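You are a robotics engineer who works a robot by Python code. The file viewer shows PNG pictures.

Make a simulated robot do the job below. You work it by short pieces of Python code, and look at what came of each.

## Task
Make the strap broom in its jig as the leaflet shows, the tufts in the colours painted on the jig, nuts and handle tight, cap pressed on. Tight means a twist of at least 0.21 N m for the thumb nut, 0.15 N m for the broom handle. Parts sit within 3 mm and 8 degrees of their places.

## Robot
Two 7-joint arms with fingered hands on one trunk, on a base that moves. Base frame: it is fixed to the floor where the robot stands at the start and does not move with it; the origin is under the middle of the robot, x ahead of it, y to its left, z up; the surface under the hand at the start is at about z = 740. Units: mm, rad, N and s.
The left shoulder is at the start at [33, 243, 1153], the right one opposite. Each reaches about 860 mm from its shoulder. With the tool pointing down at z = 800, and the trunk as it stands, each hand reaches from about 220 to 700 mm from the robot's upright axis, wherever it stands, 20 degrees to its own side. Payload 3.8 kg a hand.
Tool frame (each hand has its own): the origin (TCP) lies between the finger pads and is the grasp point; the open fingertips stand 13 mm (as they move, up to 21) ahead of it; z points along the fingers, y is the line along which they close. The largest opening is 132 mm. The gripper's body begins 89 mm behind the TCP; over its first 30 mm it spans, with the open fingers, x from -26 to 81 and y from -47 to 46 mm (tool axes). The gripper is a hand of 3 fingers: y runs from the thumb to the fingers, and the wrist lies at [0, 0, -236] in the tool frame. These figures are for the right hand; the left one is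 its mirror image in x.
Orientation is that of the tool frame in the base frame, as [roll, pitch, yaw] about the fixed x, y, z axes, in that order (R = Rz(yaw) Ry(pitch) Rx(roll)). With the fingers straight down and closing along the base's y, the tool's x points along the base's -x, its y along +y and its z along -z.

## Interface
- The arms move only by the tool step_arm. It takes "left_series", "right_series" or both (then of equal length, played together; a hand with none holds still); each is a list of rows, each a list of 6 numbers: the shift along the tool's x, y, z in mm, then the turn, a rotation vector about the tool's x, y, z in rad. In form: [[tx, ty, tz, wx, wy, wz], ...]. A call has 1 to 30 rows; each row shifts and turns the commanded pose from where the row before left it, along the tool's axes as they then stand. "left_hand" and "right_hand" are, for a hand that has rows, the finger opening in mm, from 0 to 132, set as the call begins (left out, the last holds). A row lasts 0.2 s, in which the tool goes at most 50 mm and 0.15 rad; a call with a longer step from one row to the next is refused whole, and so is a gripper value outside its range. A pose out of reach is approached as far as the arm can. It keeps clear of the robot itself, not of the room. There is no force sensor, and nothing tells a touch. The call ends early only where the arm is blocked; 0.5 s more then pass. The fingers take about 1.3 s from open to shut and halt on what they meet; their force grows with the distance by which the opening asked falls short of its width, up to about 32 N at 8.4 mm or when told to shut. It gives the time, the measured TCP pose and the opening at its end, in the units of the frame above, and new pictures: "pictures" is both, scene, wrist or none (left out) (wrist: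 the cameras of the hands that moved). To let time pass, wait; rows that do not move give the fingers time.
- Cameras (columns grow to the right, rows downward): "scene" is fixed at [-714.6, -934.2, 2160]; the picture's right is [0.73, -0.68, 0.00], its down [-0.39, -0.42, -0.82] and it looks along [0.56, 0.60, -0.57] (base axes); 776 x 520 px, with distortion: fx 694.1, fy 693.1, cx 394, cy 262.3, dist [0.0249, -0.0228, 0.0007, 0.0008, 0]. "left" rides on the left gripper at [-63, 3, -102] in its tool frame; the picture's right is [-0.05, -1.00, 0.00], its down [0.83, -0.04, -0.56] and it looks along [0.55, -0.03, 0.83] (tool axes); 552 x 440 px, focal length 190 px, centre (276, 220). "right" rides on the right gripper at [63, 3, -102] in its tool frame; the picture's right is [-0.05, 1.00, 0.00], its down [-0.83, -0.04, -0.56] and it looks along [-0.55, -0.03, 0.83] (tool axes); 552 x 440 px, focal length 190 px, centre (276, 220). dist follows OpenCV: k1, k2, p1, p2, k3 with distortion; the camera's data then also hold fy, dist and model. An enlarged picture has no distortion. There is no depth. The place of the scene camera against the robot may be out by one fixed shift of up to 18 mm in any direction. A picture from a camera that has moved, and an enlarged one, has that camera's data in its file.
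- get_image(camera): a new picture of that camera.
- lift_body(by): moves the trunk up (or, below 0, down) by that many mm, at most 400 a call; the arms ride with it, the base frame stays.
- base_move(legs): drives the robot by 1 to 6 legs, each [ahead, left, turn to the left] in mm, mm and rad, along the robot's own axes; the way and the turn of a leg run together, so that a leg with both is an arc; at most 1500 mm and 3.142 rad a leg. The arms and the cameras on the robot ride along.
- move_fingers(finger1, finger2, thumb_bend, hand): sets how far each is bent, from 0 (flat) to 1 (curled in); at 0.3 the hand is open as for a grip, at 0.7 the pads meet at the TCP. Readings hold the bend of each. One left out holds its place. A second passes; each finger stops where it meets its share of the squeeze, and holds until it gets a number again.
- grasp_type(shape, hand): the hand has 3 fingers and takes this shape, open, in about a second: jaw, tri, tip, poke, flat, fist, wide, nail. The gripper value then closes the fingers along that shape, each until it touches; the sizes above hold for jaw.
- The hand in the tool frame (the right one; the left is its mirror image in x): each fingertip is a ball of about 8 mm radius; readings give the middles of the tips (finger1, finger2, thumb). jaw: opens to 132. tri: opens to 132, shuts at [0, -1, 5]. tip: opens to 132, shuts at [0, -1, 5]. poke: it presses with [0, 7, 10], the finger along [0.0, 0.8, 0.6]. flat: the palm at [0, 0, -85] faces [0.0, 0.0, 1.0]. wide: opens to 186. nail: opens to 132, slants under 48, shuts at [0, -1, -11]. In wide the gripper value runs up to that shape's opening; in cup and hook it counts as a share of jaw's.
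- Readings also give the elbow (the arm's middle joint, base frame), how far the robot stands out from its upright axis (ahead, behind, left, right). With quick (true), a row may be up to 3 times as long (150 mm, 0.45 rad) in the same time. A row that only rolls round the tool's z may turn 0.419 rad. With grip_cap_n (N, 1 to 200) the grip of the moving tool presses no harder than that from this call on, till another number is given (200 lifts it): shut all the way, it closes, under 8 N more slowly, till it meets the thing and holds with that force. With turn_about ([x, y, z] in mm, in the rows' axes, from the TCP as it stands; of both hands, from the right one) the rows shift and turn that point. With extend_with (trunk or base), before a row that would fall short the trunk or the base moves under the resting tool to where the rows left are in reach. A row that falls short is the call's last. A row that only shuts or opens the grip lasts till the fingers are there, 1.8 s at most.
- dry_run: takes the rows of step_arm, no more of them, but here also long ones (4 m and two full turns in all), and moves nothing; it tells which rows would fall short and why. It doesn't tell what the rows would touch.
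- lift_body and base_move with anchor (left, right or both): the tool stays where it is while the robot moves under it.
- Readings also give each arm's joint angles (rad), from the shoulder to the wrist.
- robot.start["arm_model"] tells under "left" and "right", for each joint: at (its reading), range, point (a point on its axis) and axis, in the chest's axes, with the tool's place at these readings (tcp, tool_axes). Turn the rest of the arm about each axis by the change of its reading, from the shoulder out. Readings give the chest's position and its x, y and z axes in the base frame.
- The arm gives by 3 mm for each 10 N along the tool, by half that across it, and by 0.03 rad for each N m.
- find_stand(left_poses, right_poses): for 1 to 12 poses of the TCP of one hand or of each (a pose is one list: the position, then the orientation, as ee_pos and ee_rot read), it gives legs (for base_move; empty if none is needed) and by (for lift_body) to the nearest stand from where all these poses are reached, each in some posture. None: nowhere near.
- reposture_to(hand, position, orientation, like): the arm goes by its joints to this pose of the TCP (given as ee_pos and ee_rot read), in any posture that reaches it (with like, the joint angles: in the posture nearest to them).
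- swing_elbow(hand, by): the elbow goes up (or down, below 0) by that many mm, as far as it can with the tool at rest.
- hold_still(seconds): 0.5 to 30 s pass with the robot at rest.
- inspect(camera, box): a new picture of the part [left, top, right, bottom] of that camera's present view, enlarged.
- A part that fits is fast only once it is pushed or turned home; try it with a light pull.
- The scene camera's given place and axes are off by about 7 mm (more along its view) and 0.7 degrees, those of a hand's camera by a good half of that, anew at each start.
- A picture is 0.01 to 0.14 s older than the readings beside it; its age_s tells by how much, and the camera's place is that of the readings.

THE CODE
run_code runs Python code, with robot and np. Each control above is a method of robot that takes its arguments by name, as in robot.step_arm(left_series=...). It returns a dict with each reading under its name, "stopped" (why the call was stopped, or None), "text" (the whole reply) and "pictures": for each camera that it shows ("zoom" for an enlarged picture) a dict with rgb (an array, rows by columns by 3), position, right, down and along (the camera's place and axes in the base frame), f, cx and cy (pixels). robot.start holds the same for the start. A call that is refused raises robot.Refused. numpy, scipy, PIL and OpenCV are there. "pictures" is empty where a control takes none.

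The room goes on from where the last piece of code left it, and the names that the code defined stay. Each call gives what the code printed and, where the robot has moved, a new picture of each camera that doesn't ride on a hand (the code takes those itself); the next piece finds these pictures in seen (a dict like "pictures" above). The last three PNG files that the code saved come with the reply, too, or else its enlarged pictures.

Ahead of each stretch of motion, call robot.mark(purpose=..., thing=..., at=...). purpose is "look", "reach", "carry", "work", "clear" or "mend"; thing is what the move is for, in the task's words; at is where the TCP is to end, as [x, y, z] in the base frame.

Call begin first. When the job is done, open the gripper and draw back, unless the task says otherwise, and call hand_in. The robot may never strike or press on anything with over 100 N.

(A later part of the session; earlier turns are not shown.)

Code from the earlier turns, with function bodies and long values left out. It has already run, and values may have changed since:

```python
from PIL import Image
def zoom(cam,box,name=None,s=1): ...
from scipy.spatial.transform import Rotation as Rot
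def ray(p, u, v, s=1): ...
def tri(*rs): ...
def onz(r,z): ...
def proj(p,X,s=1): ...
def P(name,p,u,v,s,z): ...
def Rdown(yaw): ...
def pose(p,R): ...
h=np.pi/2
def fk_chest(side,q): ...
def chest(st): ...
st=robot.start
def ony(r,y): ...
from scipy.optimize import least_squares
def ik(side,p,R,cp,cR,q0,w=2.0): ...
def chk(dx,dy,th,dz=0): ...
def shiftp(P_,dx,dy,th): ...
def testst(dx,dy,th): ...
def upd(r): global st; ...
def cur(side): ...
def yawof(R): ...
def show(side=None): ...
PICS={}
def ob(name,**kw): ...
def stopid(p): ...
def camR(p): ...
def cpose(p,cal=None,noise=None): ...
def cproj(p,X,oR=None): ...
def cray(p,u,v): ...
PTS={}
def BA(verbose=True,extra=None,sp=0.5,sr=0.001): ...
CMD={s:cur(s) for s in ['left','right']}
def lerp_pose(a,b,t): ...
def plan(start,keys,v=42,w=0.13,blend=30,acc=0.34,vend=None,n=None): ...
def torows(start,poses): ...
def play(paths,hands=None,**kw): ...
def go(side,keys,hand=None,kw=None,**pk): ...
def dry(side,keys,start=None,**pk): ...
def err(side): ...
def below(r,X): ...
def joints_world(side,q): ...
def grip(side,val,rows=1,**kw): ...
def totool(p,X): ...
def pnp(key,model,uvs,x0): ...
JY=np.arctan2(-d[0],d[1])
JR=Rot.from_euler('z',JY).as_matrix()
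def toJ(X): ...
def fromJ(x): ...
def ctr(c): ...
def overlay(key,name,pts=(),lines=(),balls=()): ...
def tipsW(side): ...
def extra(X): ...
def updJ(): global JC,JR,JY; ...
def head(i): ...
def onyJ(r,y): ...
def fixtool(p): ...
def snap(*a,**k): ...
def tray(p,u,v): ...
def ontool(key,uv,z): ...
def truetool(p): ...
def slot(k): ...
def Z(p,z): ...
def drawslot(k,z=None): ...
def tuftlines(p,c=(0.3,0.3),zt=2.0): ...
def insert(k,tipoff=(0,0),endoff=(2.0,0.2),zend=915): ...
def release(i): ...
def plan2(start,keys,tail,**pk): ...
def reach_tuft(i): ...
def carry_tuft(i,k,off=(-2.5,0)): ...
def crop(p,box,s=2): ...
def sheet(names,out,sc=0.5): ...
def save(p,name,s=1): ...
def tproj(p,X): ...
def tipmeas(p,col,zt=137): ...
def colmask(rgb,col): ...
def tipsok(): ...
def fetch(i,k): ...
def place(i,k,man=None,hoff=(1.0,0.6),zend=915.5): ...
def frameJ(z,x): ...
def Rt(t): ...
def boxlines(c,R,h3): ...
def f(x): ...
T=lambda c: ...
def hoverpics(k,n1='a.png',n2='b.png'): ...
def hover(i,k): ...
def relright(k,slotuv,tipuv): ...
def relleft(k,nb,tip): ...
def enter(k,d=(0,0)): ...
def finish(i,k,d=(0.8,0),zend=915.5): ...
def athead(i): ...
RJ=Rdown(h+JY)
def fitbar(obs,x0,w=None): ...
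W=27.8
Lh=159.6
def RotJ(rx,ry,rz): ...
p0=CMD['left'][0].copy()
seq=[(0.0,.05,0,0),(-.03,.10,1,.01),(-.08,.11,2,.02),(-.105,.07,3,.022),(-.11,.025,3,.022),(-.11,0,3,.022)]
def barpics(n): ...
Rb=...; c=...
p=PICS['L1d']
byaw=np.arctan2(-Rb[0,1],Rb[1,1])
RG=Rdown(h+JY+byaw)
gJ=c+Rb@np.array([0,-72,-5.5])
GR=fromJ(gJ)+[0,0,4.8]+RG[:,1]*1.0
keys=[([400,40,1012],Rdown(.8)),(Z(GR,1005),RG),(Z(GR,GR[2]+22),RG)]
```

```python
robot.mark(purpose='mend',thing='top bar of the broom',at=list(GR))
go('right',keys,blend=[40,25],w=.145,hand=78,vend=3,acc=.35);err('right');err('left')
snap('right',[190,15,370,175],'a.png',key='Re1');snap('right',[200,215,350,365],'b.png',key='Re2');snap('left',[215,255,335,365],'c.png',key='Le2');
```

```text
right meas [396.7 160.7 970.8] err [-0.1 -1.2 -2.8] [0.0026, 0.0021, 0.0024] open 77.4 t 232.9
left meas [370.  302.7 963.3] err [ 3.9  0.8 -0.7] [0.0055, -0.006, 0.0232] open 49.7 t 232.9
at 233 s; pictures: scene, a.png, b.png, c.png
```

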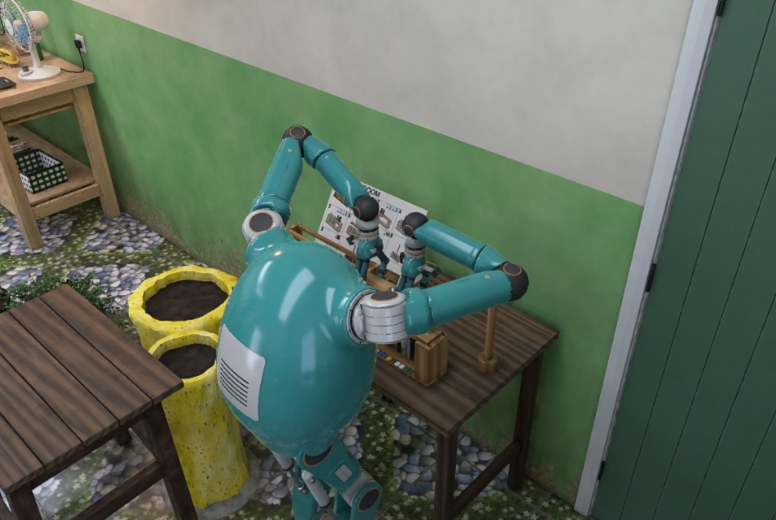

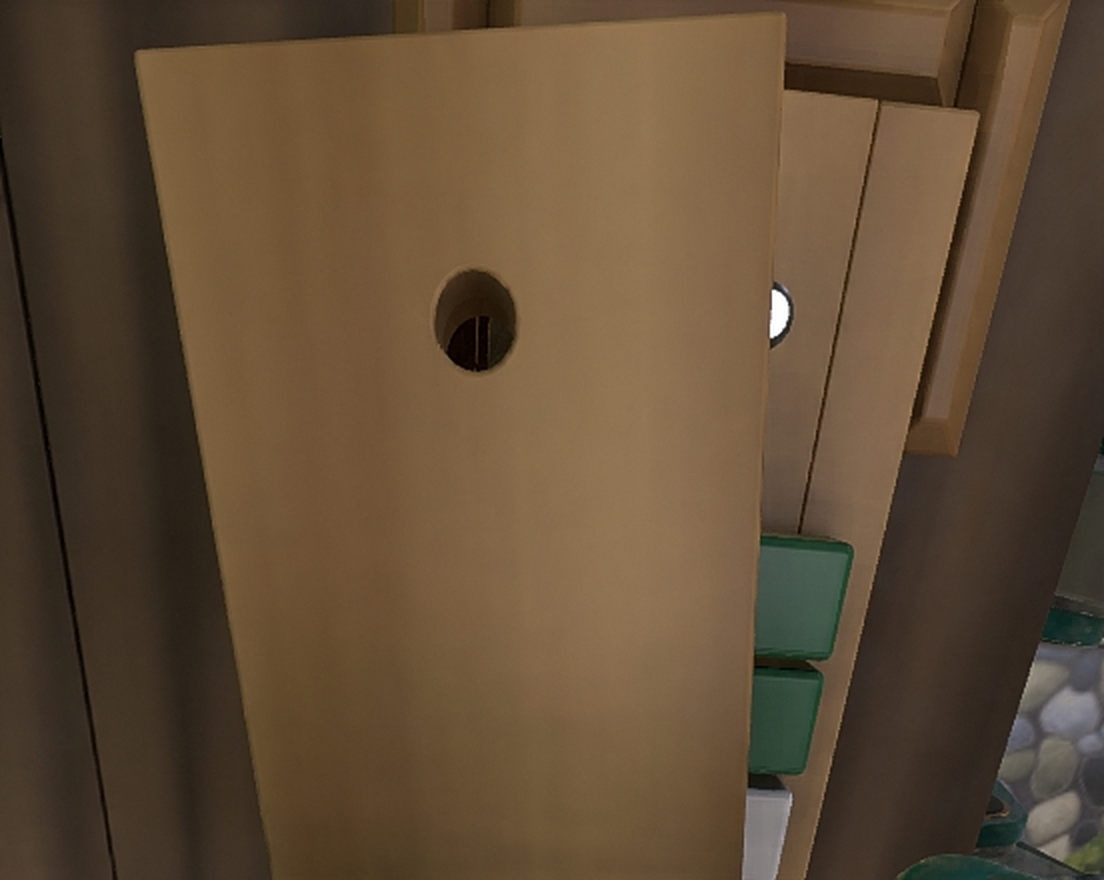

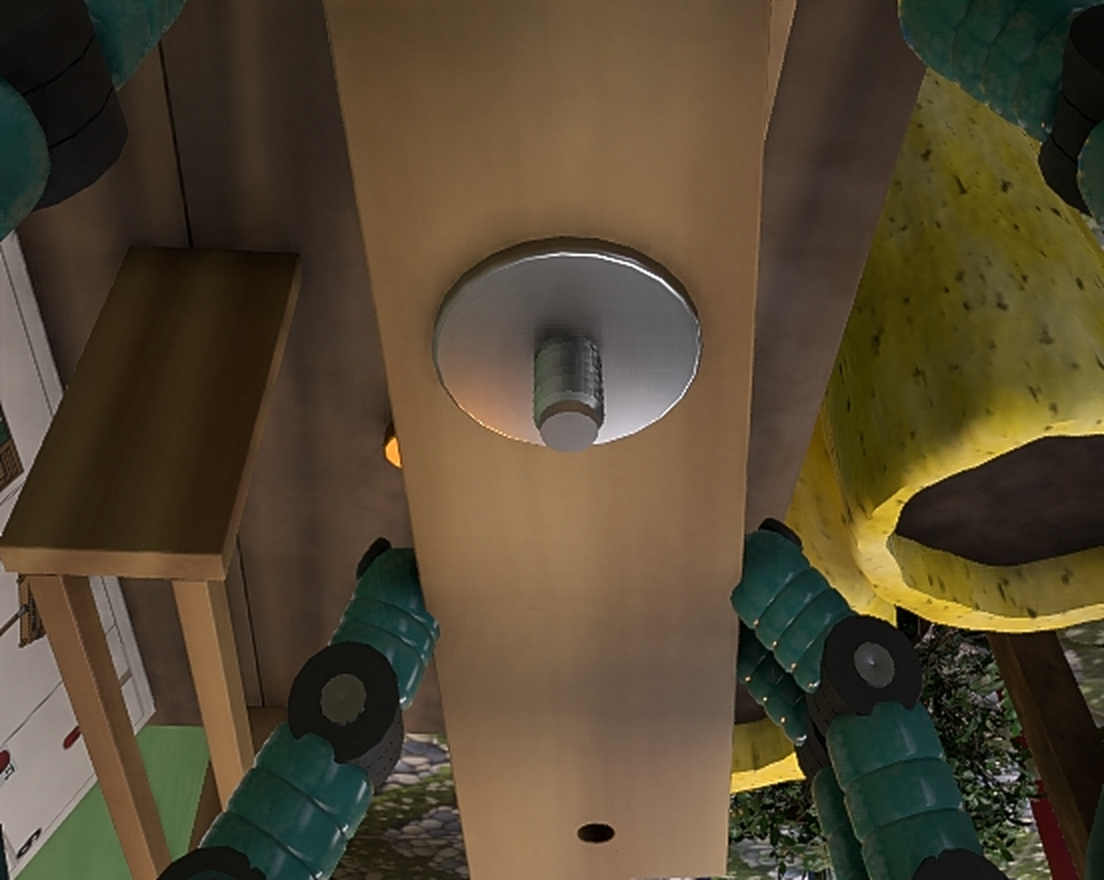

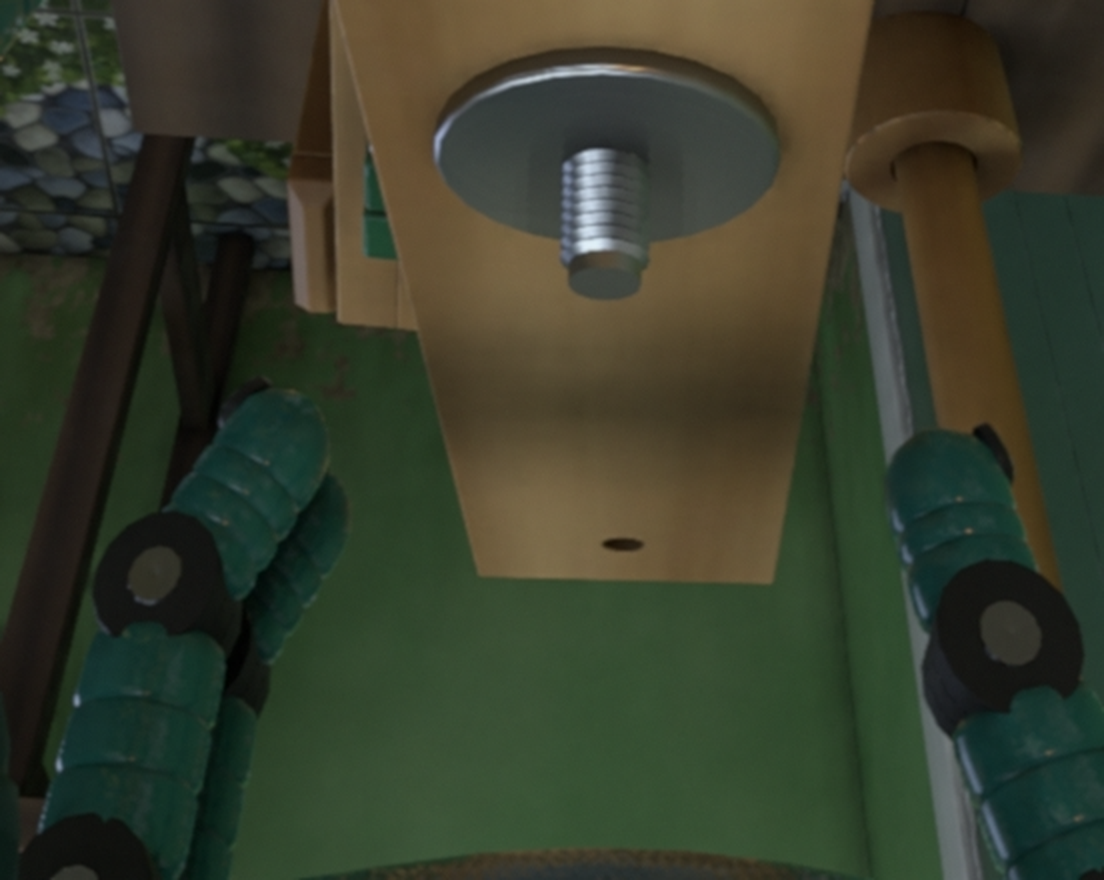

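```python
def fitbar1(obs,x0):
    def f(x):
        R=Rot.from_rotvec(x[3:6]).as_matrix()
        return np.concatenate([cproj(PICS[k],fromJ(x[:3]+R@np.array(m,float)))-uv for k,m,uv in obs])
    r=least_squares(f,list(x0));R=Rot.from_rotvec(r.x[3:6]).as_matrix()
    print('c',r.x[:3],'rot',np.round(r.x[3:6],4).tolist(),'res',np.abs(r.fun).max().round(1),'holes',r.x[:3]+R@[0,140,-23],r.x[:3]+R@[0,-140,-23]);return r.x[:3],R
c,Rb=fitbar1([('Re1',(W,-Lh,0),(135,50)),('Re1',(-W,-Lh,0),(784,13)),('Re1',(0,-140,0),(476,321)),('Re2',(0,0,16.4),(569,428)),('Re2',(0,140,0),(596,833)),('Re2',(-W,Lh,0),(726,876))],[12,2,958,.08,0,.12])
tp=toJ(PICS['Re1']['tp']);print('tcp in bar frame',Rb.T@(tp-c))
print('comb corner',toJ(onz(cray('Re1',979,112),892)),'rim',toJ(onz(cray('Re1',958,455),880.3)))
gJ=c+Rb@np.array([0,-72,-5.5])+[-0.8,0,4.6];d=gJ-tp;print(d)
assert abs(d[0])<4 and abs(d[1])<5 and -26<d[2]<-15
go('right',[(CMD['right'][0]+JR@d,RG)],v=9,acc=.6,vend=3);err('right')
grip('right',0,grip_cap_n=22);err('right');err('left');show('right')
```

```text
c [ 11.8   0.4 959. ] rot [0.0881, -0.0124, 0.1155] res 1.4 holes [ -4.2 141.  948.3] [  28.2 -136.1  923.9]
tcp in bar frame [ -0.5 -70.8  19.3]
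comb corner [ -31.4 -166.6  892. ] rim [ -43.6 -131.1  880.3]
[  0.    1.1 -20.2]
right meas [398.  161.  952.5] err [ 1.2 -2.  -0.9] [0.0026, 0.0021, 0.0004] open 77.4 t 234.0
right meas [398.2 161.1 952.4] err [ 1.4 -1.9 -1. ] [0.0026, 0.0021, 0.0004] open 50.4 t 235.8
left meas [370.1 302.7 963.4] err [ 4.   0.8 -0.6] [0.0024, -0.0043, 0.0229] open 49.7 t 235.8
right [398.2 161.1 952.4] yaw 1.7626 z-axis [-0.0021, 0.0026, -1.0] open 50.4 tips [[11.8, 33.2, 5.1], [-12.0, 33.1, 4.7], [-0.4, -33.7, 3.8]] q [1.62, 0.75, -1.13, 2.16, 1.58, -1.67, -1.59] t 235.8
at 236 s; pictures: scene
```

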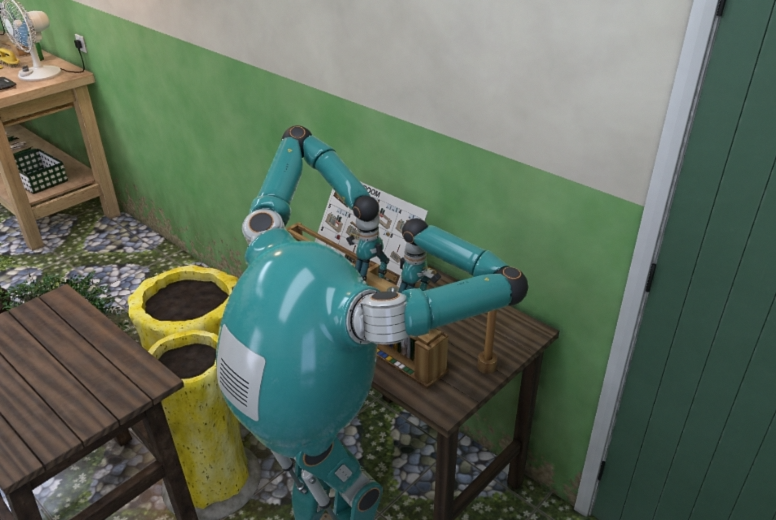

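```python
robot.mark(purpose='carry',thing='top bar of the broom',at=list(fromJ([0,73,912])))
pl,Rl=CMD['left'];pr,Rr=CMD['right'];RJr=Rdown(h+JY)
J_=lambda *v:JR@np.array(v,float)
kl=[(pl+J_(0,0,0),RotJ(-.04,.015,0)@RJ),(pl+J_(-2.3,0,-1),RotJ(0,.008,0)@RJ),(pl+J_(-2.5,0,-7.5),RotJ(0,.008,0)@RJ)]
L=[lerp_pose((pl,Rl),kl[0],t) for t in (.25,.65,1)]+[lerp_pose(kl[0],kl[1],t) for t in (.25,.55,.85,1)]+[lerp_pose(kl[1],kl[2],t) for t in (.6,1)]
kr=[(pr+J_(1,-.4,13),Rr),(pr+J_(-20.3,-1.3,11.7),RJr),(pr+J_(-20.5,-1.3,5.2),RJr)]
Rr_=[lerp_pose((pr,Rr),kr[0],t) for t in (.3,.75,1)]+[lerp_pose(kr[0],kr[1],t) for t in (.2,.55,.85,1)]+[lerp_pose(kr[1],kr[2],t) for t in (.6,1)]
play({'left':L,'right':Rr_});err('left');err('right')
def holepics(n):
    a=snap('left',[205,25,365,153],'a.png',key='LH'+n);b=snap('right',[185,15,355,151],'b.png',key='RH'+n)
holepics('1')
```

```text
left meas [365.4 302.1 955.6] err [ 1.7  0.3 -0.9] [-0.0046, -0.0057, -0.0133] open 50.0 t 237.9
right meas [376.4 159.  956.1] err [-0.  -1.2 -2.5] [-0.0005, 0.0066, 0.0067] open 50.3 t 237.9
at 238 s; pictures: scene, a.png, b.png
```

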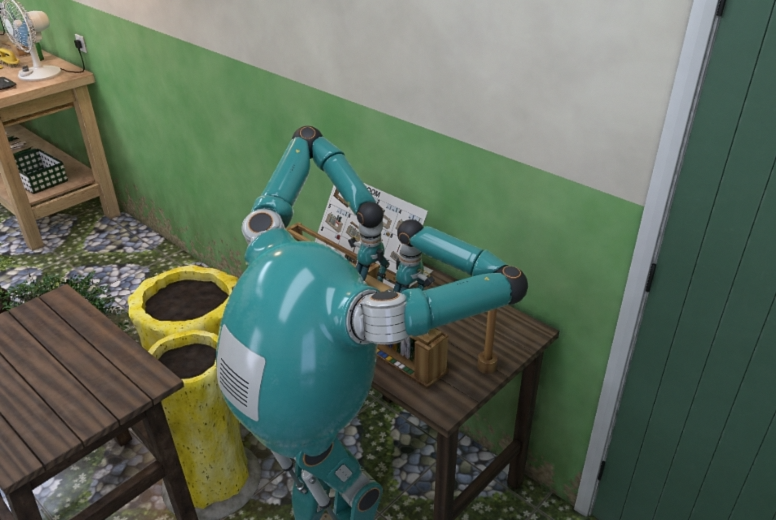

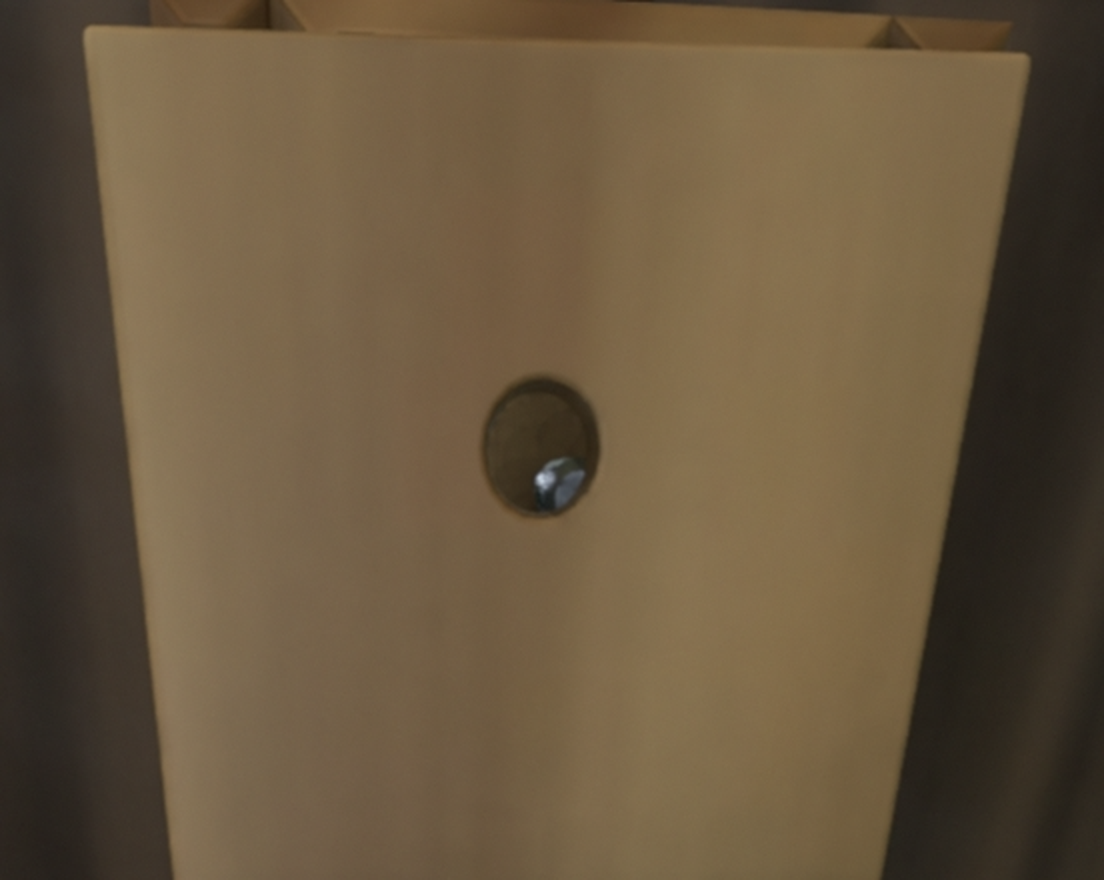

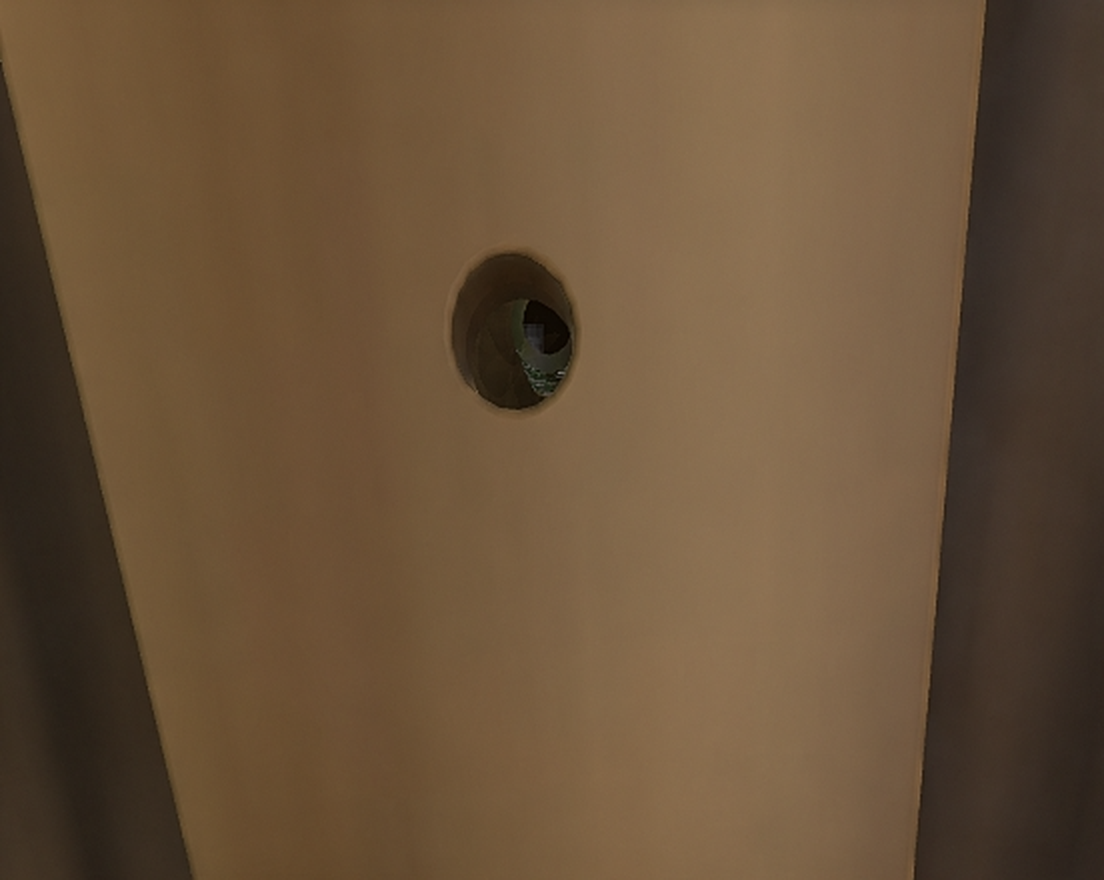

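```python
zb=957.0
hl=toJ(onz(cray('LH1',541,446),zb));hlb=toJ(onz(cray('LH1',539,453),zb-23));sl=toJ(onz(cray('LH1',570,500),928.8));print('L hole top',hl,'bottom',hlb,'stud',sl)
print('bar end',toJ(onz(cray('LH1',84,27),zb)),toJ(onz(cray('LH1',1031,54),zb)))
hr=toJ(onz(cray('RH1',512,331),zb));hrb=toJ(onz(cray('RH1',524,357),zb-23));sr=toJ(onz(cray('RH1',547,326),929.7));print('R hole top',hr,'bottom',hrb,'stud',sr)
print('edges',toJ(onz(cray('RH1',60,300),zb)),toJ(onz(cray('RH1',961,300),zb)))
```

```text
L hole top [ -3.5 143.5 957. ] bottom [ -3.1 143.3 934. ] stud [ -0.1 140.1 928.8]
bar end [-31.2 162.4 957. ] [ 23.8 163.5 957. ]
R hole top [   1.6 -138.   957. ] bottom [   1.7 -138.6  934. ] stud [  -0.1 -140.8  929.7]
edges [  29.3 -140.8  957. ] [ -26.2 -138.3  957. ]
at 238 s; pictures: none, as the robot has not moved
```

```python
def both(dl,dr,yl=0,yr=0,n=2):
    pl,Rl=CMD['left'];pr,Rr=CMD['right']
    a=(pl+J_(*dl),RotJ(0,0,yl)@Rl);b=(pr+J_(*dr),RotJ(0,0,yr)@Rr)
    play({'left':[lerp_pose((pl,Rl),a,(i+1)/n) for i in range(n)],'right':[lerp_pose((pr,Rr),b,(i+1)/n) for i in range(n)]});err('left');err('right')
both((1.1,-2.7,-1.5),(0.1,-2.7,-1.5),-.035,-.005)
def holepics(n):
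    a=snap('left',[245,55,325,119],key='LH'+n);b=snap('right',[225,35,305,99],key='RH'+n)
    for p,nm in ((a,'tmp/1.jpg'),(b,'tmp/2.jpg')):
        im=np.clip((p['rgb']/255.)**0.7*255*1.15,0,255).astype(np.uint8);Image.fromarray(im).save(nm,quality=95);p['s']=1
    sheet(['tmp/1.jpg','tmp/2.jpg'],'a.png',1)
holepics('2')
```

```text
left meas [367.  298.6 954.9] err [ 2.1 -0.5 -0.1] [-0.0009, -0.0034, -0.0073] open 50.3 t 238.9
right meas [376.8 156.2 954.6] err [ 0.1 -1.3 -2.5] [0.0005, 0.0076, 0.0017] open 50.3 t 238.9
at 239 s; pictures: scene, a.png
```

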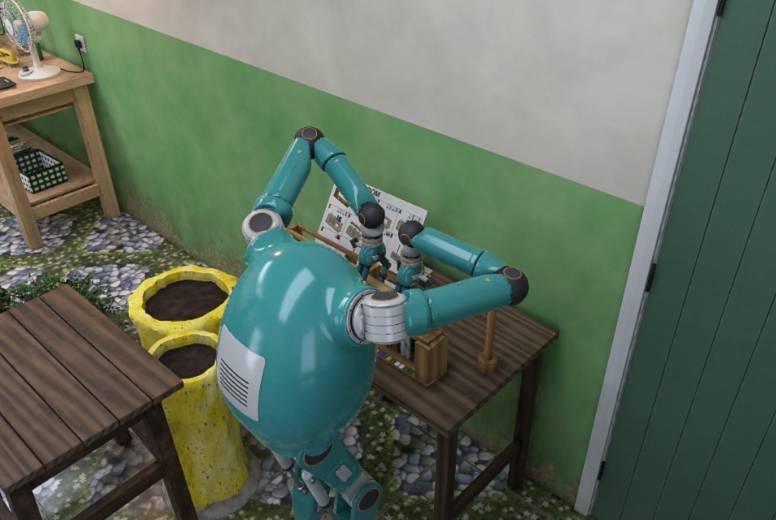

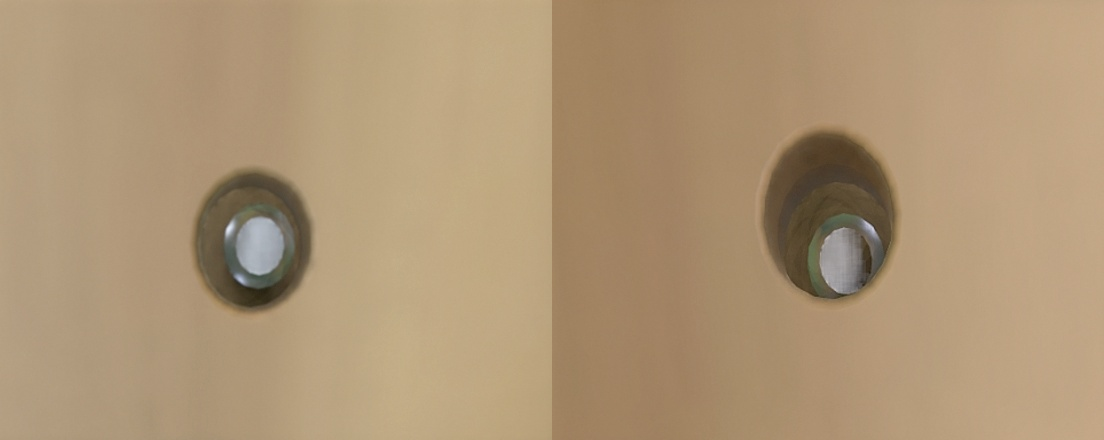

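```python
both((0.3,0.3,-10),(-0.1,0.3,-10),-.003,-.003,n=3);holepics('3')
```

```text
left meas [366.3 300.  945. ] err [1.1 0.5 0. ] [-0.001, -0.0014, -0.0043] open 50.3 t 239.8
right meas [377.  156.4 946.7] err [ 0.4 -1.4 -0.4] [-0.0005, 0.0076, 0.0047] open 50.3 t 239.8
at 240 s; pictures: scene, a.png
```

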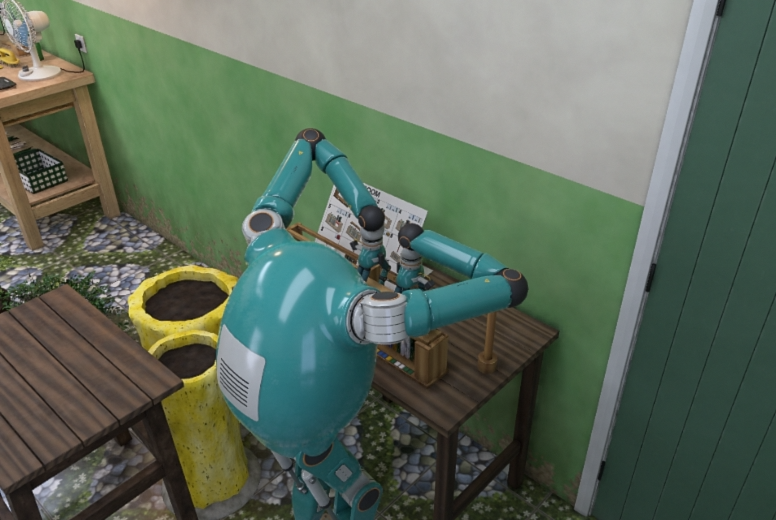

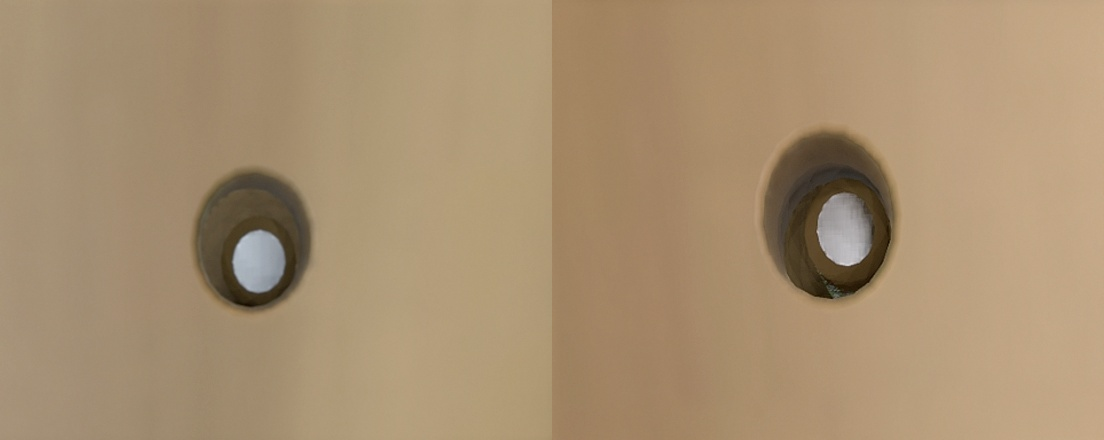

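```python
pl,Rl=CMD['left'];pr,Rr=CMD['right']
zs=[(-3,.6),(-10,1),(-18,1),(-25,1),(-29.5,1),(-31.5,1)]
play({'left':[(pl+J_(.3*f,-.7*f,z),Rl) for z,f in zs],'right':[(pr+J_(-.2*f,-.7*f,z),Rr) for z,f in zs]});err('left');err('right')
snap('left',[195,10,375,170],'tmp/1.jpg',key='LH4');snap('right',[175,0,375,170],'tmp/2.jpg',key='RH4');sheet(['tmp/1.jpg','tmp/2.jpg'],'a.png',.6)
snap('scene',[380,290,470,390],'b.png',s=1.5);
```

```text
left meas [365.9 298.2 916. ] err [ 0.3 -0.6  2.5] [0.0001, -0.0024, -0.0033] open 50.3 t 241.2
right meas [376.3 155.9 916.5] err [-0.2 -1.2  0.9] [-0.0046, 0.0093, 0.0057] open 50.3 t 241.2
at 241 s; pictures: scene, a.png, b.png
```

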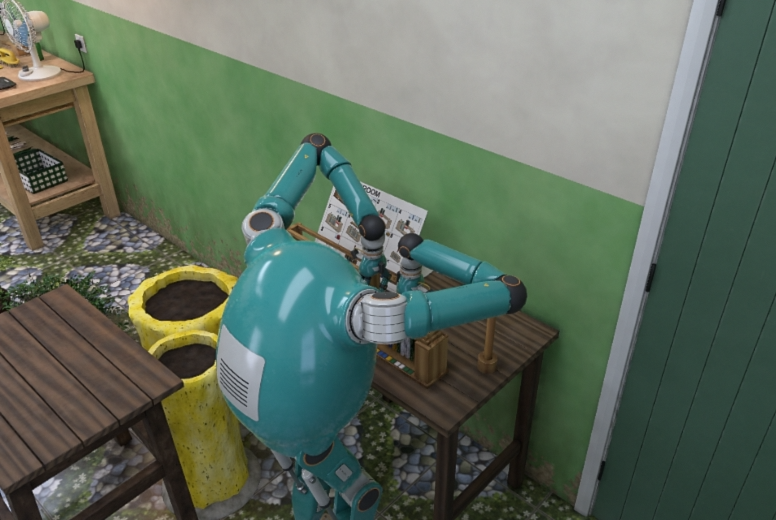

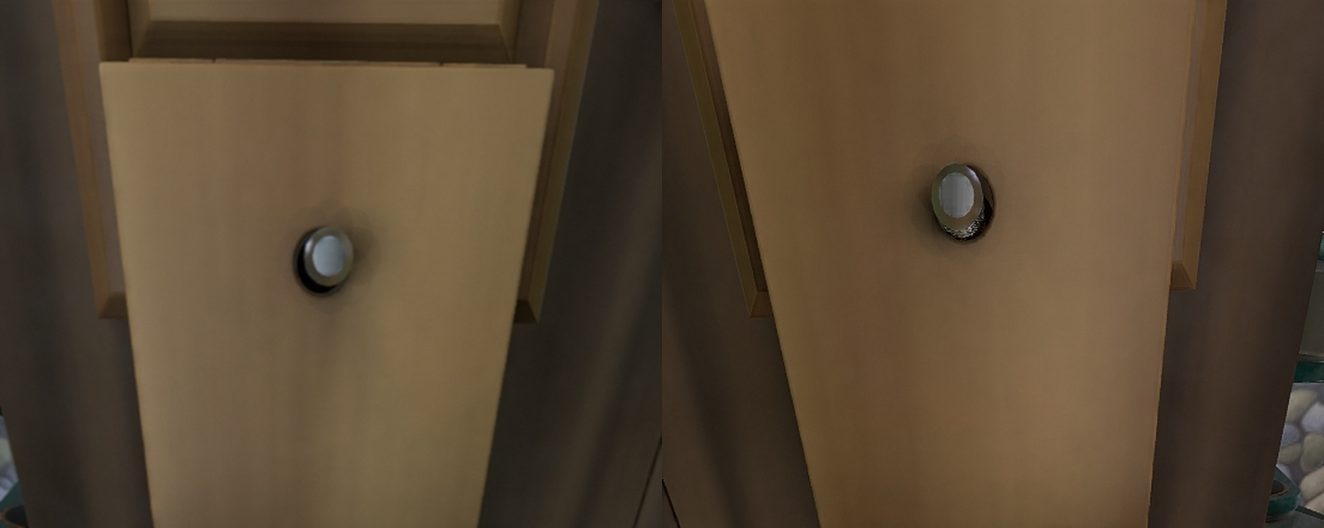

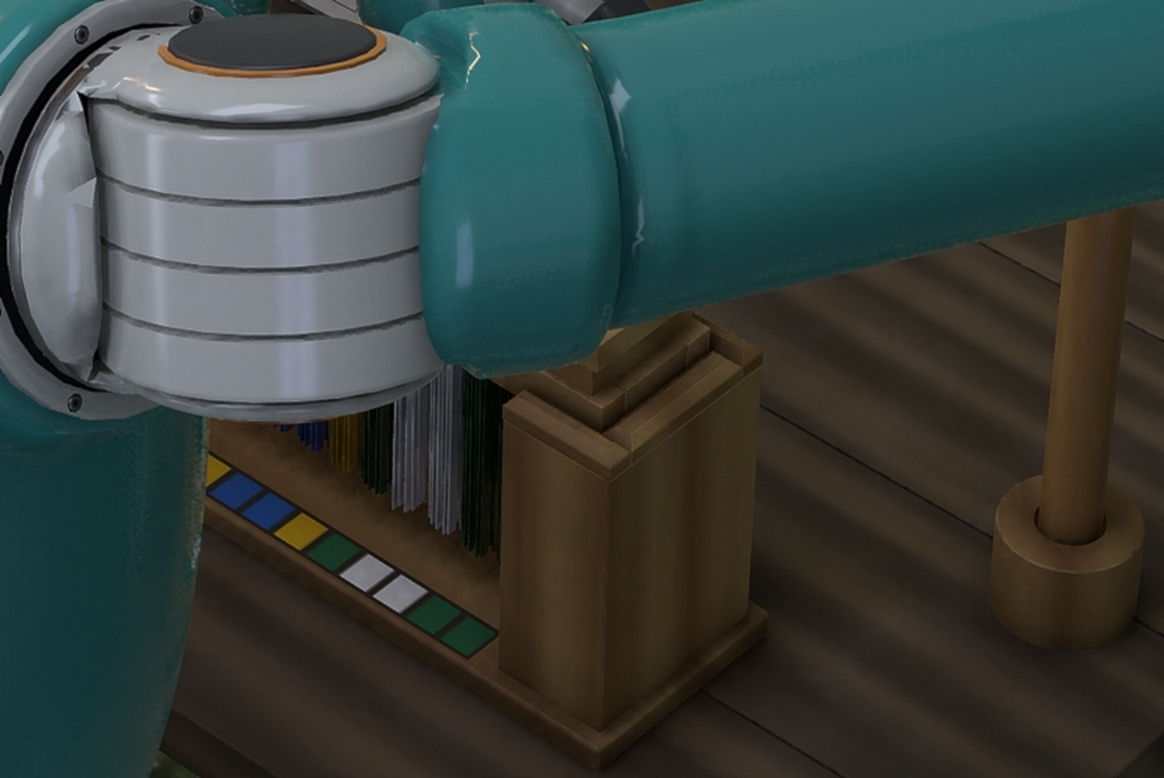

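```python
show('left'); show('right')
print(st.keys())
```

```text
left [365.9 298.2 916. ] yaw 1.6016 z-axis [-0.0056, -0.0002, -1.0] open 50.3 tips [[-11.8, 33.1, 4.7], [11.9, 32.1, 4.1], [0.0, -34.0, 3.7]] q [2.07, 0.94, -1.8, 2.35, -1.51, 1.08, 1.79] t 241.2
right [376.3 155.9 916.5] yaw 1.6406 z-axis [-0.0093, -0.0047, -0.9999] open 50.3 tips [[11.8, 33.2, 5.1], [-12.0, 33.1, 4.7], [-0.4, -33.7, 3.8]] q [1.55, 0.74, -1.19, 2.22, 1.49, -1.64, -1.42] t 241.2
dict_keys(['stopped', 'text', 't', 'left_ee_pos', 'left_ee_rot', 'left_opening', 'left_shape', 'left_bend', 'left_fingertips', 'left_joint angles', 'left_elbow', 'right_ee_pos', 'right_ee_rot', 'right_opening', 'right_shape', 'right_bend', 'right_fingertips', 'right_joint angles', 'right_elbow', "left joints allow a turn about the tool's z of", "right joints allow a turn about the tool's z of", 'trunk travel left (down, up)', 'robot x, y, heading', 'stands out', 'chest position', 'chest axes', 'pictures'])
at 241 s; pictures: none, as the robot has not moved
```

```python
print(st['text'][:2500])
snap('left',None,'l.png',s=2,key='L_a'); snap('right',None,'r.png',s=2,key='R_a'); snap('scene',None,'s.png',s=2,key='S_a')
print({k:np.round(v,1).tolist() for k,v in PTS.items()})
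```

```text
t: 241.2
left_ee_pos: [365.9, 298.2, 916.0]
left_ee_rot: [3.136, 0.0, -1.54]
left_opening: 50.3
left_shape: jaw
left_bend: [0.55, 0.56, 0.55]
left_fingertips: [[-11.8, 33.1, 4.7], [11.9, 32.1, 4.1], [0.0, -34.0, 3.7]]
left_joint angles: [2.073, 0.941, -1.805, 2.354, -1.511, 1.082, 1.792]
left_elbow: [390.7, 562.5, 1290.9]
right_ee_pos: [376.3, 155.9, 916.5]
right_ee_rot: [3.132, -0.004, -1.501]
right_opening: 50.3
right_shape: jaw
right_bend: [0.55, 0.55, 0.55]
right_fingertips: [[11.8, 33.2, 5.1], [-12.0, 33.1, 4.7], [-0.4, -33.7, 3.8]]
right_joint angles: [1.55, 0.742, -1.194, 2.224, 1.492, -1.635, -1.421]
right_elbow: [416.7, -141.3, 1137.0]
left joints allow a turn about the tool's z of: [4.712, -1.222]
right joints allow a turn about the tool's z of: [4.363, -1.571]
trunk travel left (down, up): [-454.0, 28.0]
robot x, y, heading: [61.6, 205.6, -0.002]
stands out: [411.0, 280.0, 431.0, 402.0]
chest position: [67.6, 203.7, 1160.5]
chest axes: [[0.9721, 0.0, -0.2346], [0.0, 1.0, 0.0], [0.2346, 0.0, 0.9721]]
{'LrimFi': [405.6, 362.4, 880.2], 'LrimNo': [316.3, 405.4, 880.5], 'LtFb': [405.0, 362.3, 752.4], 'LtNb': [320.5, 355.9, 752.4], 'RrimFo': [427.8, 52.4, 880.2], 'RrimNo': [342.2, 46.4, 880.3], 'RtFb': [424.3, 101.2, 752.4], 'RtNb': [339.2, 96.0, 752.4], 'bFL': [783.2, 148.6, 764.0], 'bFR': [789.6, 93.1, 764.0], 'bNL': [465.7, 109.6, 763.9], 'bNR': [472.5, 54.6, 764.0], 'bstud': [627.7, 101.4, 780.4], 'cFL': [775.5, 276.7, 757.6], 'cFR': [778.4, 217.0, 757.6], 'cNL': [446.0, 260.8, 757.5], 'cNR': [448.9, 201.2, 757.6], 'holeF': [766.4, 118.1, 764.0], 'holeN': [488.6, 84.5, 764.0], 'htop': [530.5, -15.3, 997.8], 'nut1': [409.4, 715.6, 753.3], 'nut2': [405.7, 552.9, 753.4], 'rackRNo': [462.3, 446.1, 871.0], 'sFL': [728.2, 261.3, 757.6], 'sFR': [729.5, 227.9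, 757.6], 'sNL': [495.1, 250.0, 757.6], 'sNR': [496.6, 216.6, 757.5], 'stripLF': [336.6, 345.4, 752.4], 'stripLN': [317.1, 343.8, 752.4], 'stripRF': [353.4, 109.0, 752.4], 'stripRN': [334.2, 107.0, 752.4], 'studFt': [751.5, 245.5, 794.7], 'studNt': [472.4, 232.2, 794.7], 'w1L': [511.8, 251.0, 757.6], 'w1R': [513.4, 217.2, 757.6], 'w3L': [545.8, 252.6, 757.6], 'w3R': [547.4, 218.8, 757.6], 'y1NR': [472.8, 468.1, 882.1], 'LrimFo': [401.9, 412.3, 880.1], 'LrimNi': [319.9, 355.9, 880.3], 'RrimFi': [424.4, 102.3, 880.3], 'RrimNi': [338.8, 96.3, 880.2], 'k5F': [391.3, 398.0, 899.1], 'k5N': [331.7, 392.7, 899.3], 'k5sF': [381.6, 348.4, 898.4], 'h2': [492.6, 505.9, 882.3], 'h5': [487.3, 584.4, 882.4], 'h6': [485.5, 610.2, 882.3], 'h7': [483.6, 636.1, 882.4], 'h8': [481.7, 662.0, 882.4], 'h9': [479.8, 688.0, 882.3], 'rackRFo': [531.8, 452.0, 871.0], 'qLF': [389.9, 397.1, 892.2], 'qLN': [330.6, 392.1, 892.2], 'qRF': [413.7, 67.9, 892.2], 'qRN': [354.5, 63.3, 892.2], 'qs1F': [380.8, 347.8, 892.2], 'qs1N': [347.2, 345.4, 892.2], 'qstudL': [362.1, 369.9, 929.7], 'qw2F': [383.3, 313.8, 892.2], 'qw2N': [349.6, 311.4, 892.2]}
at 241 s; pictures: l.png, r.png, s.png
```

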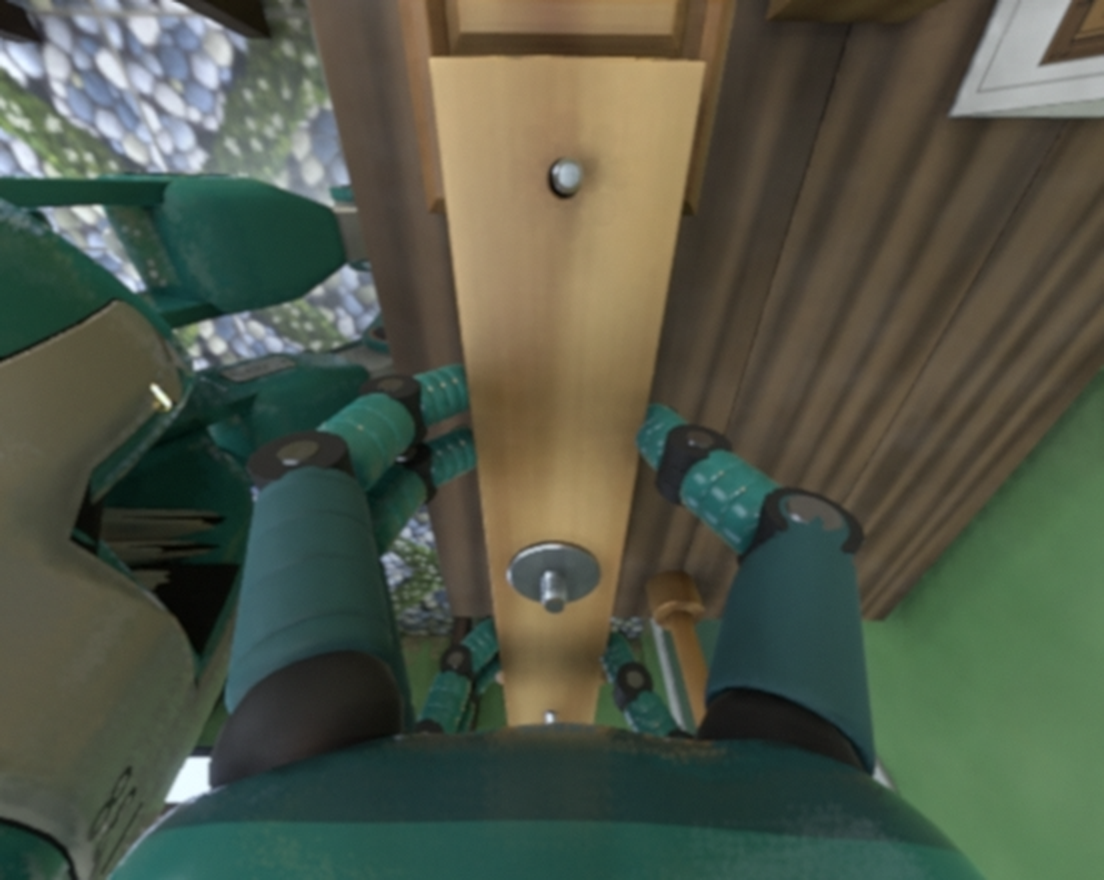

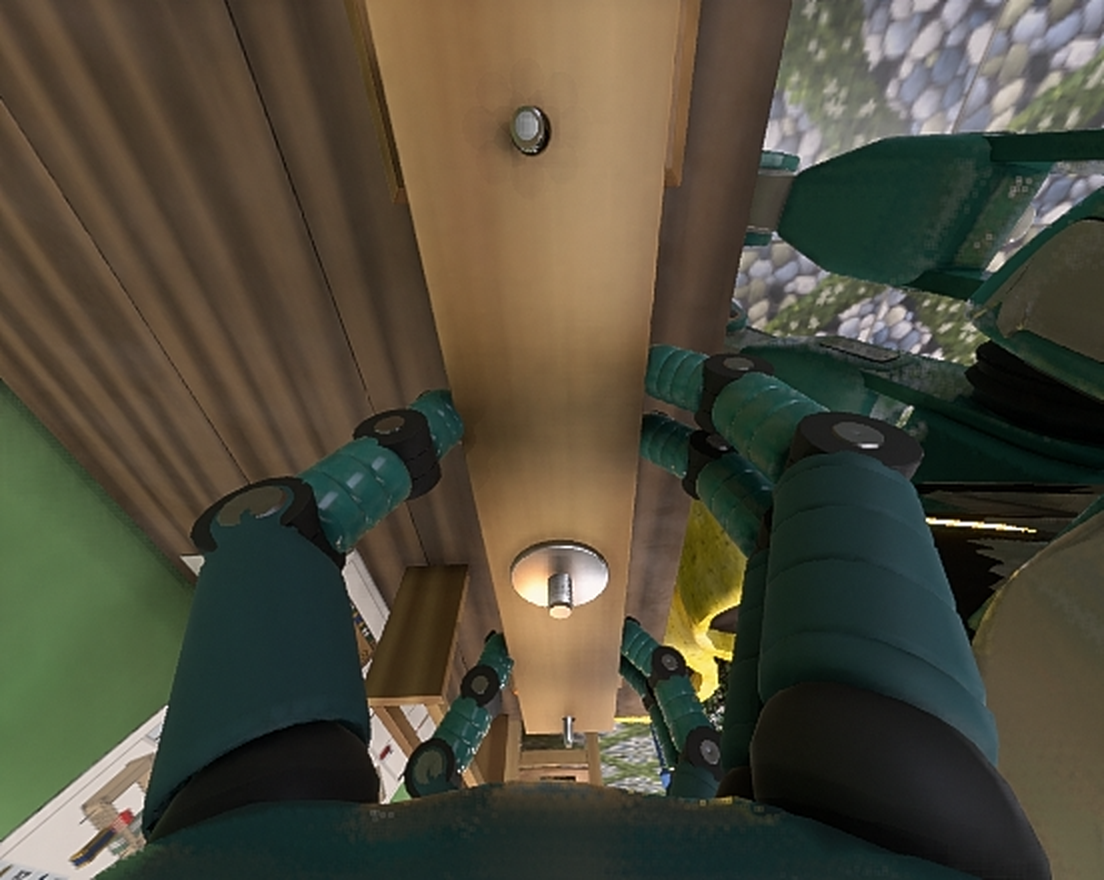

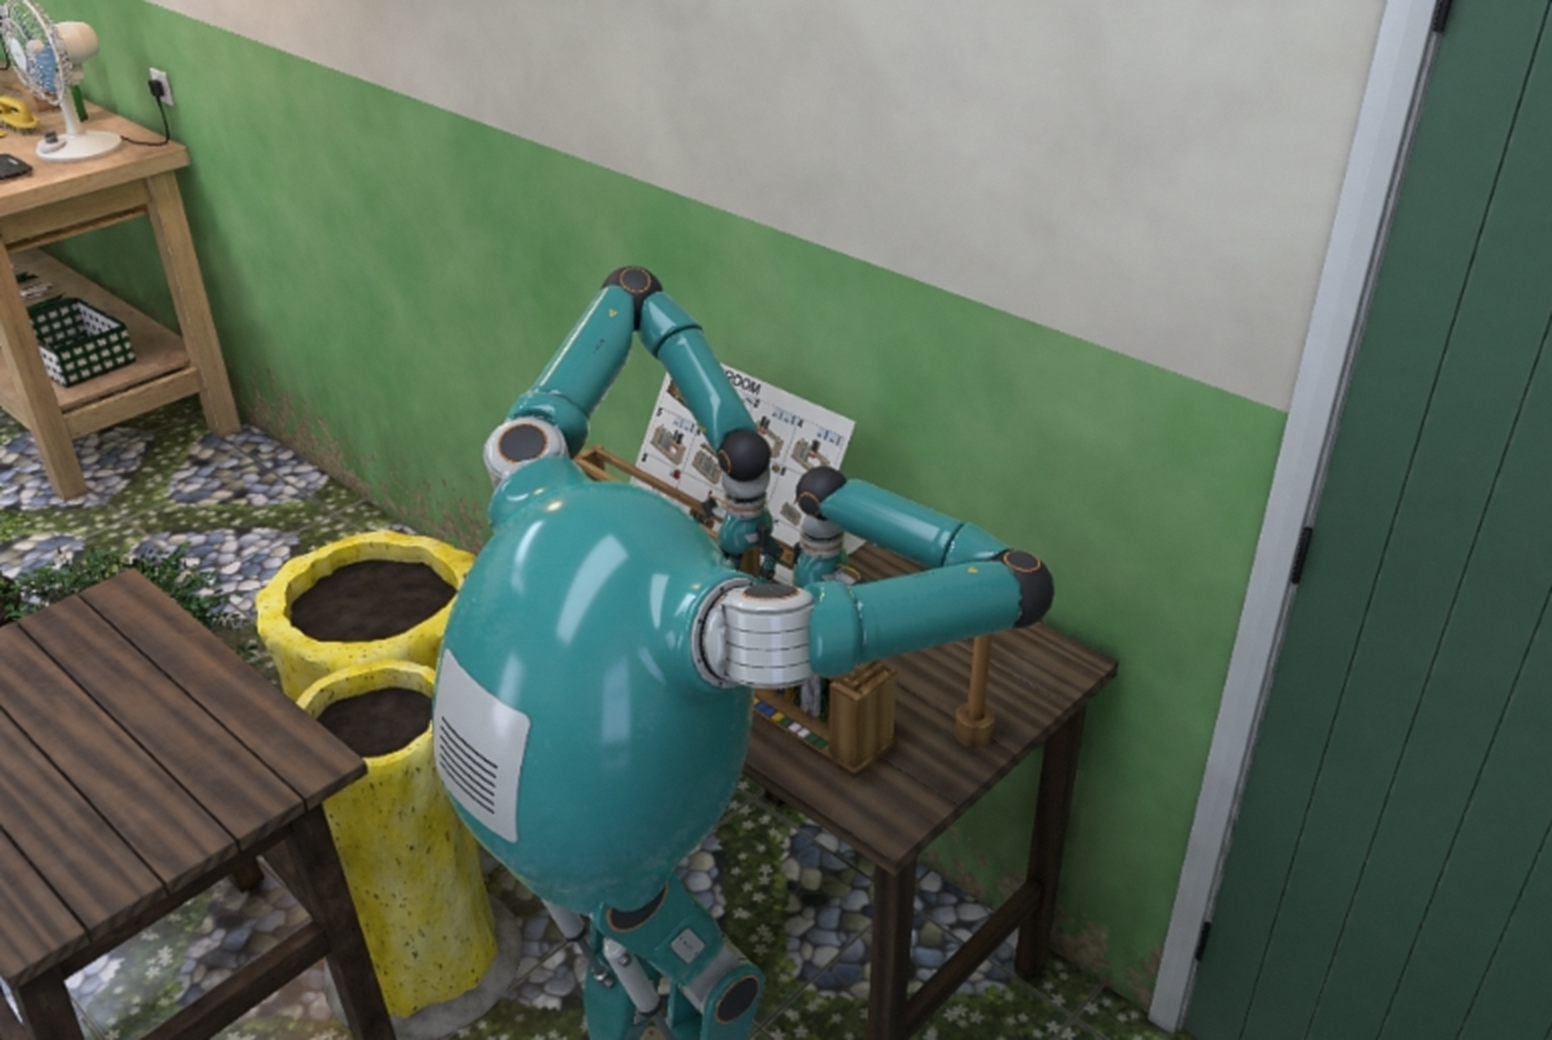

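```python
print(list(PICS.keys()))
err('left');err('right')
RN=Rdown(np.pi+JY)
p0=CMD['left'][0]
keys=[(Z(p0,975),CMD['left'][1]),(np.array([385,480,975.]),Rdown(2.7)),(np.array([400,552.9,900.]),RN),(np.array([404,552.9,815.]),RN)]
r=dry('left',keys)
cp,cR=chest(st)
q=st['left_joint angles']
for p,R in plan(CMD['left'],keys)[::3]+[keys[-1]]:
    q,a,b=ik('left',p,R,cp,cR,q); print(np.round(p),np.round(q,2),round(a,1),round(b,3))
```

```text
['zR1', 'zR2', 'zR3', 'R0', 'zL1', 'zL2', 'zL3', 'zL4', 'L0', 'L1', 'R1', 'R1a', 'R1b', 'R1c', 'L1a', 'L1b', 'S1a', 'S1b', 'L1c', 'R1d', 'zS1', 'zS2', 'R2', 'R2a', 'R2b', 'R3', 'R3b', 'R4', 'R4b', 'S4', 'R5b', 'S5', 'L5', 'S6', 'L6', 'R7', 'R7b', 'L8', 'L8a', 'L8b', 'L9a', 'L9b', 'L10', 'L10a', 'R10', 'L10b', 'S10', 'L11a', 'R11', 'L12a', 'L12b', 'R12', 'L13a', 'L13b', 'Lh2', 'Rh2', 'Lh3', 'Rh3', 'Lh4', 'Rh4', 'Lh5', 'Rh5', 'Lh6', 'Rh6', 'Lh7', 'Rh7', 'Lh8', 'Rh8', 'Lh9', 'Rh9', 'Lh10', 'Rh10', 'Lh11', 'Rh11', 'Lx', 'Rx', 'Rx2', 'Lx2', 'Sx', 'Ry', 'Ly', 'Sy', 'Ry2', 'Ly2', 'Rz', 'Lz', 'Rz2', 'Rz3', 'Lz3', 'Rh', 'Lh', 'Sh', 'Rp', 'Lw', 'Lw2', 'Lh12', 'Rh12', 'Lh13', 'Rh13', 'Lh14', 'Rh14', 'Lb', 'Lb1', 'Lb2', 'Lb3', 'Lb4', 'Lc1', 'Lc2', 'Rc', 'L1d', 'L2d', 'Rd', 'Re1', 'Re2', 'Le2', 'LH1', 'RH1', 'LH2', 'RH2', 'LH3', 'RH3', 'LH4', 'RH4', 'L_a', 'R_a', 'S_a']
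left meas [365.9 298.2 916. ] err [ 0.3 -0.6  2.5] [0.0001, -0.0024, -0.0033] open 50.3 t 241.2
right meas [376.3 155.9 916.5] err [-0.2 -1.2  0.9] [-0.0046, 0.0093, 0.0057] open 50.3 t 241.2
18 rows: every row is in reach
left fingertips at the last pose, as now bent (base frame): [[395.0, 519.0, 809.0], [419.0, 522.0, 810.0], [402.0, 587.0, 810.0]]
[366. 299. 927.] [ 2.1  1.  -1.8  2.4 -1.5  1.1  1.8] 0.0 0.0
[370. 337. 975.] [ 2.2  1.2 -1.8  2.4 -1.3  1.2  1.8] 0.0 0.0
[376. 398. 975.] [ 2.2  1.4 -1.8  2.4 -1.3  1.2  2. ] 0.0 0.0
[383. 460. 975.] [ 2.2  1.6 -1.9  2.4 -1.4  1.2  2.2] 0.0 0.0
[392. 515. 939.] [ 2.1  1.7 -2.   2.4 -1.5  1.2  2.4] 0.0 0.0
[402. 553. 856.] [ 1.9  1.7 -2.1  2.2 -1.6  1.   2.5] 0.0 0.0
[404. 553. 815.] [ 1.8  1.6 -2.1  2.2 -1.7  0.9  2.6] 0.0 0.0
at 241 s; pictures: scene
```

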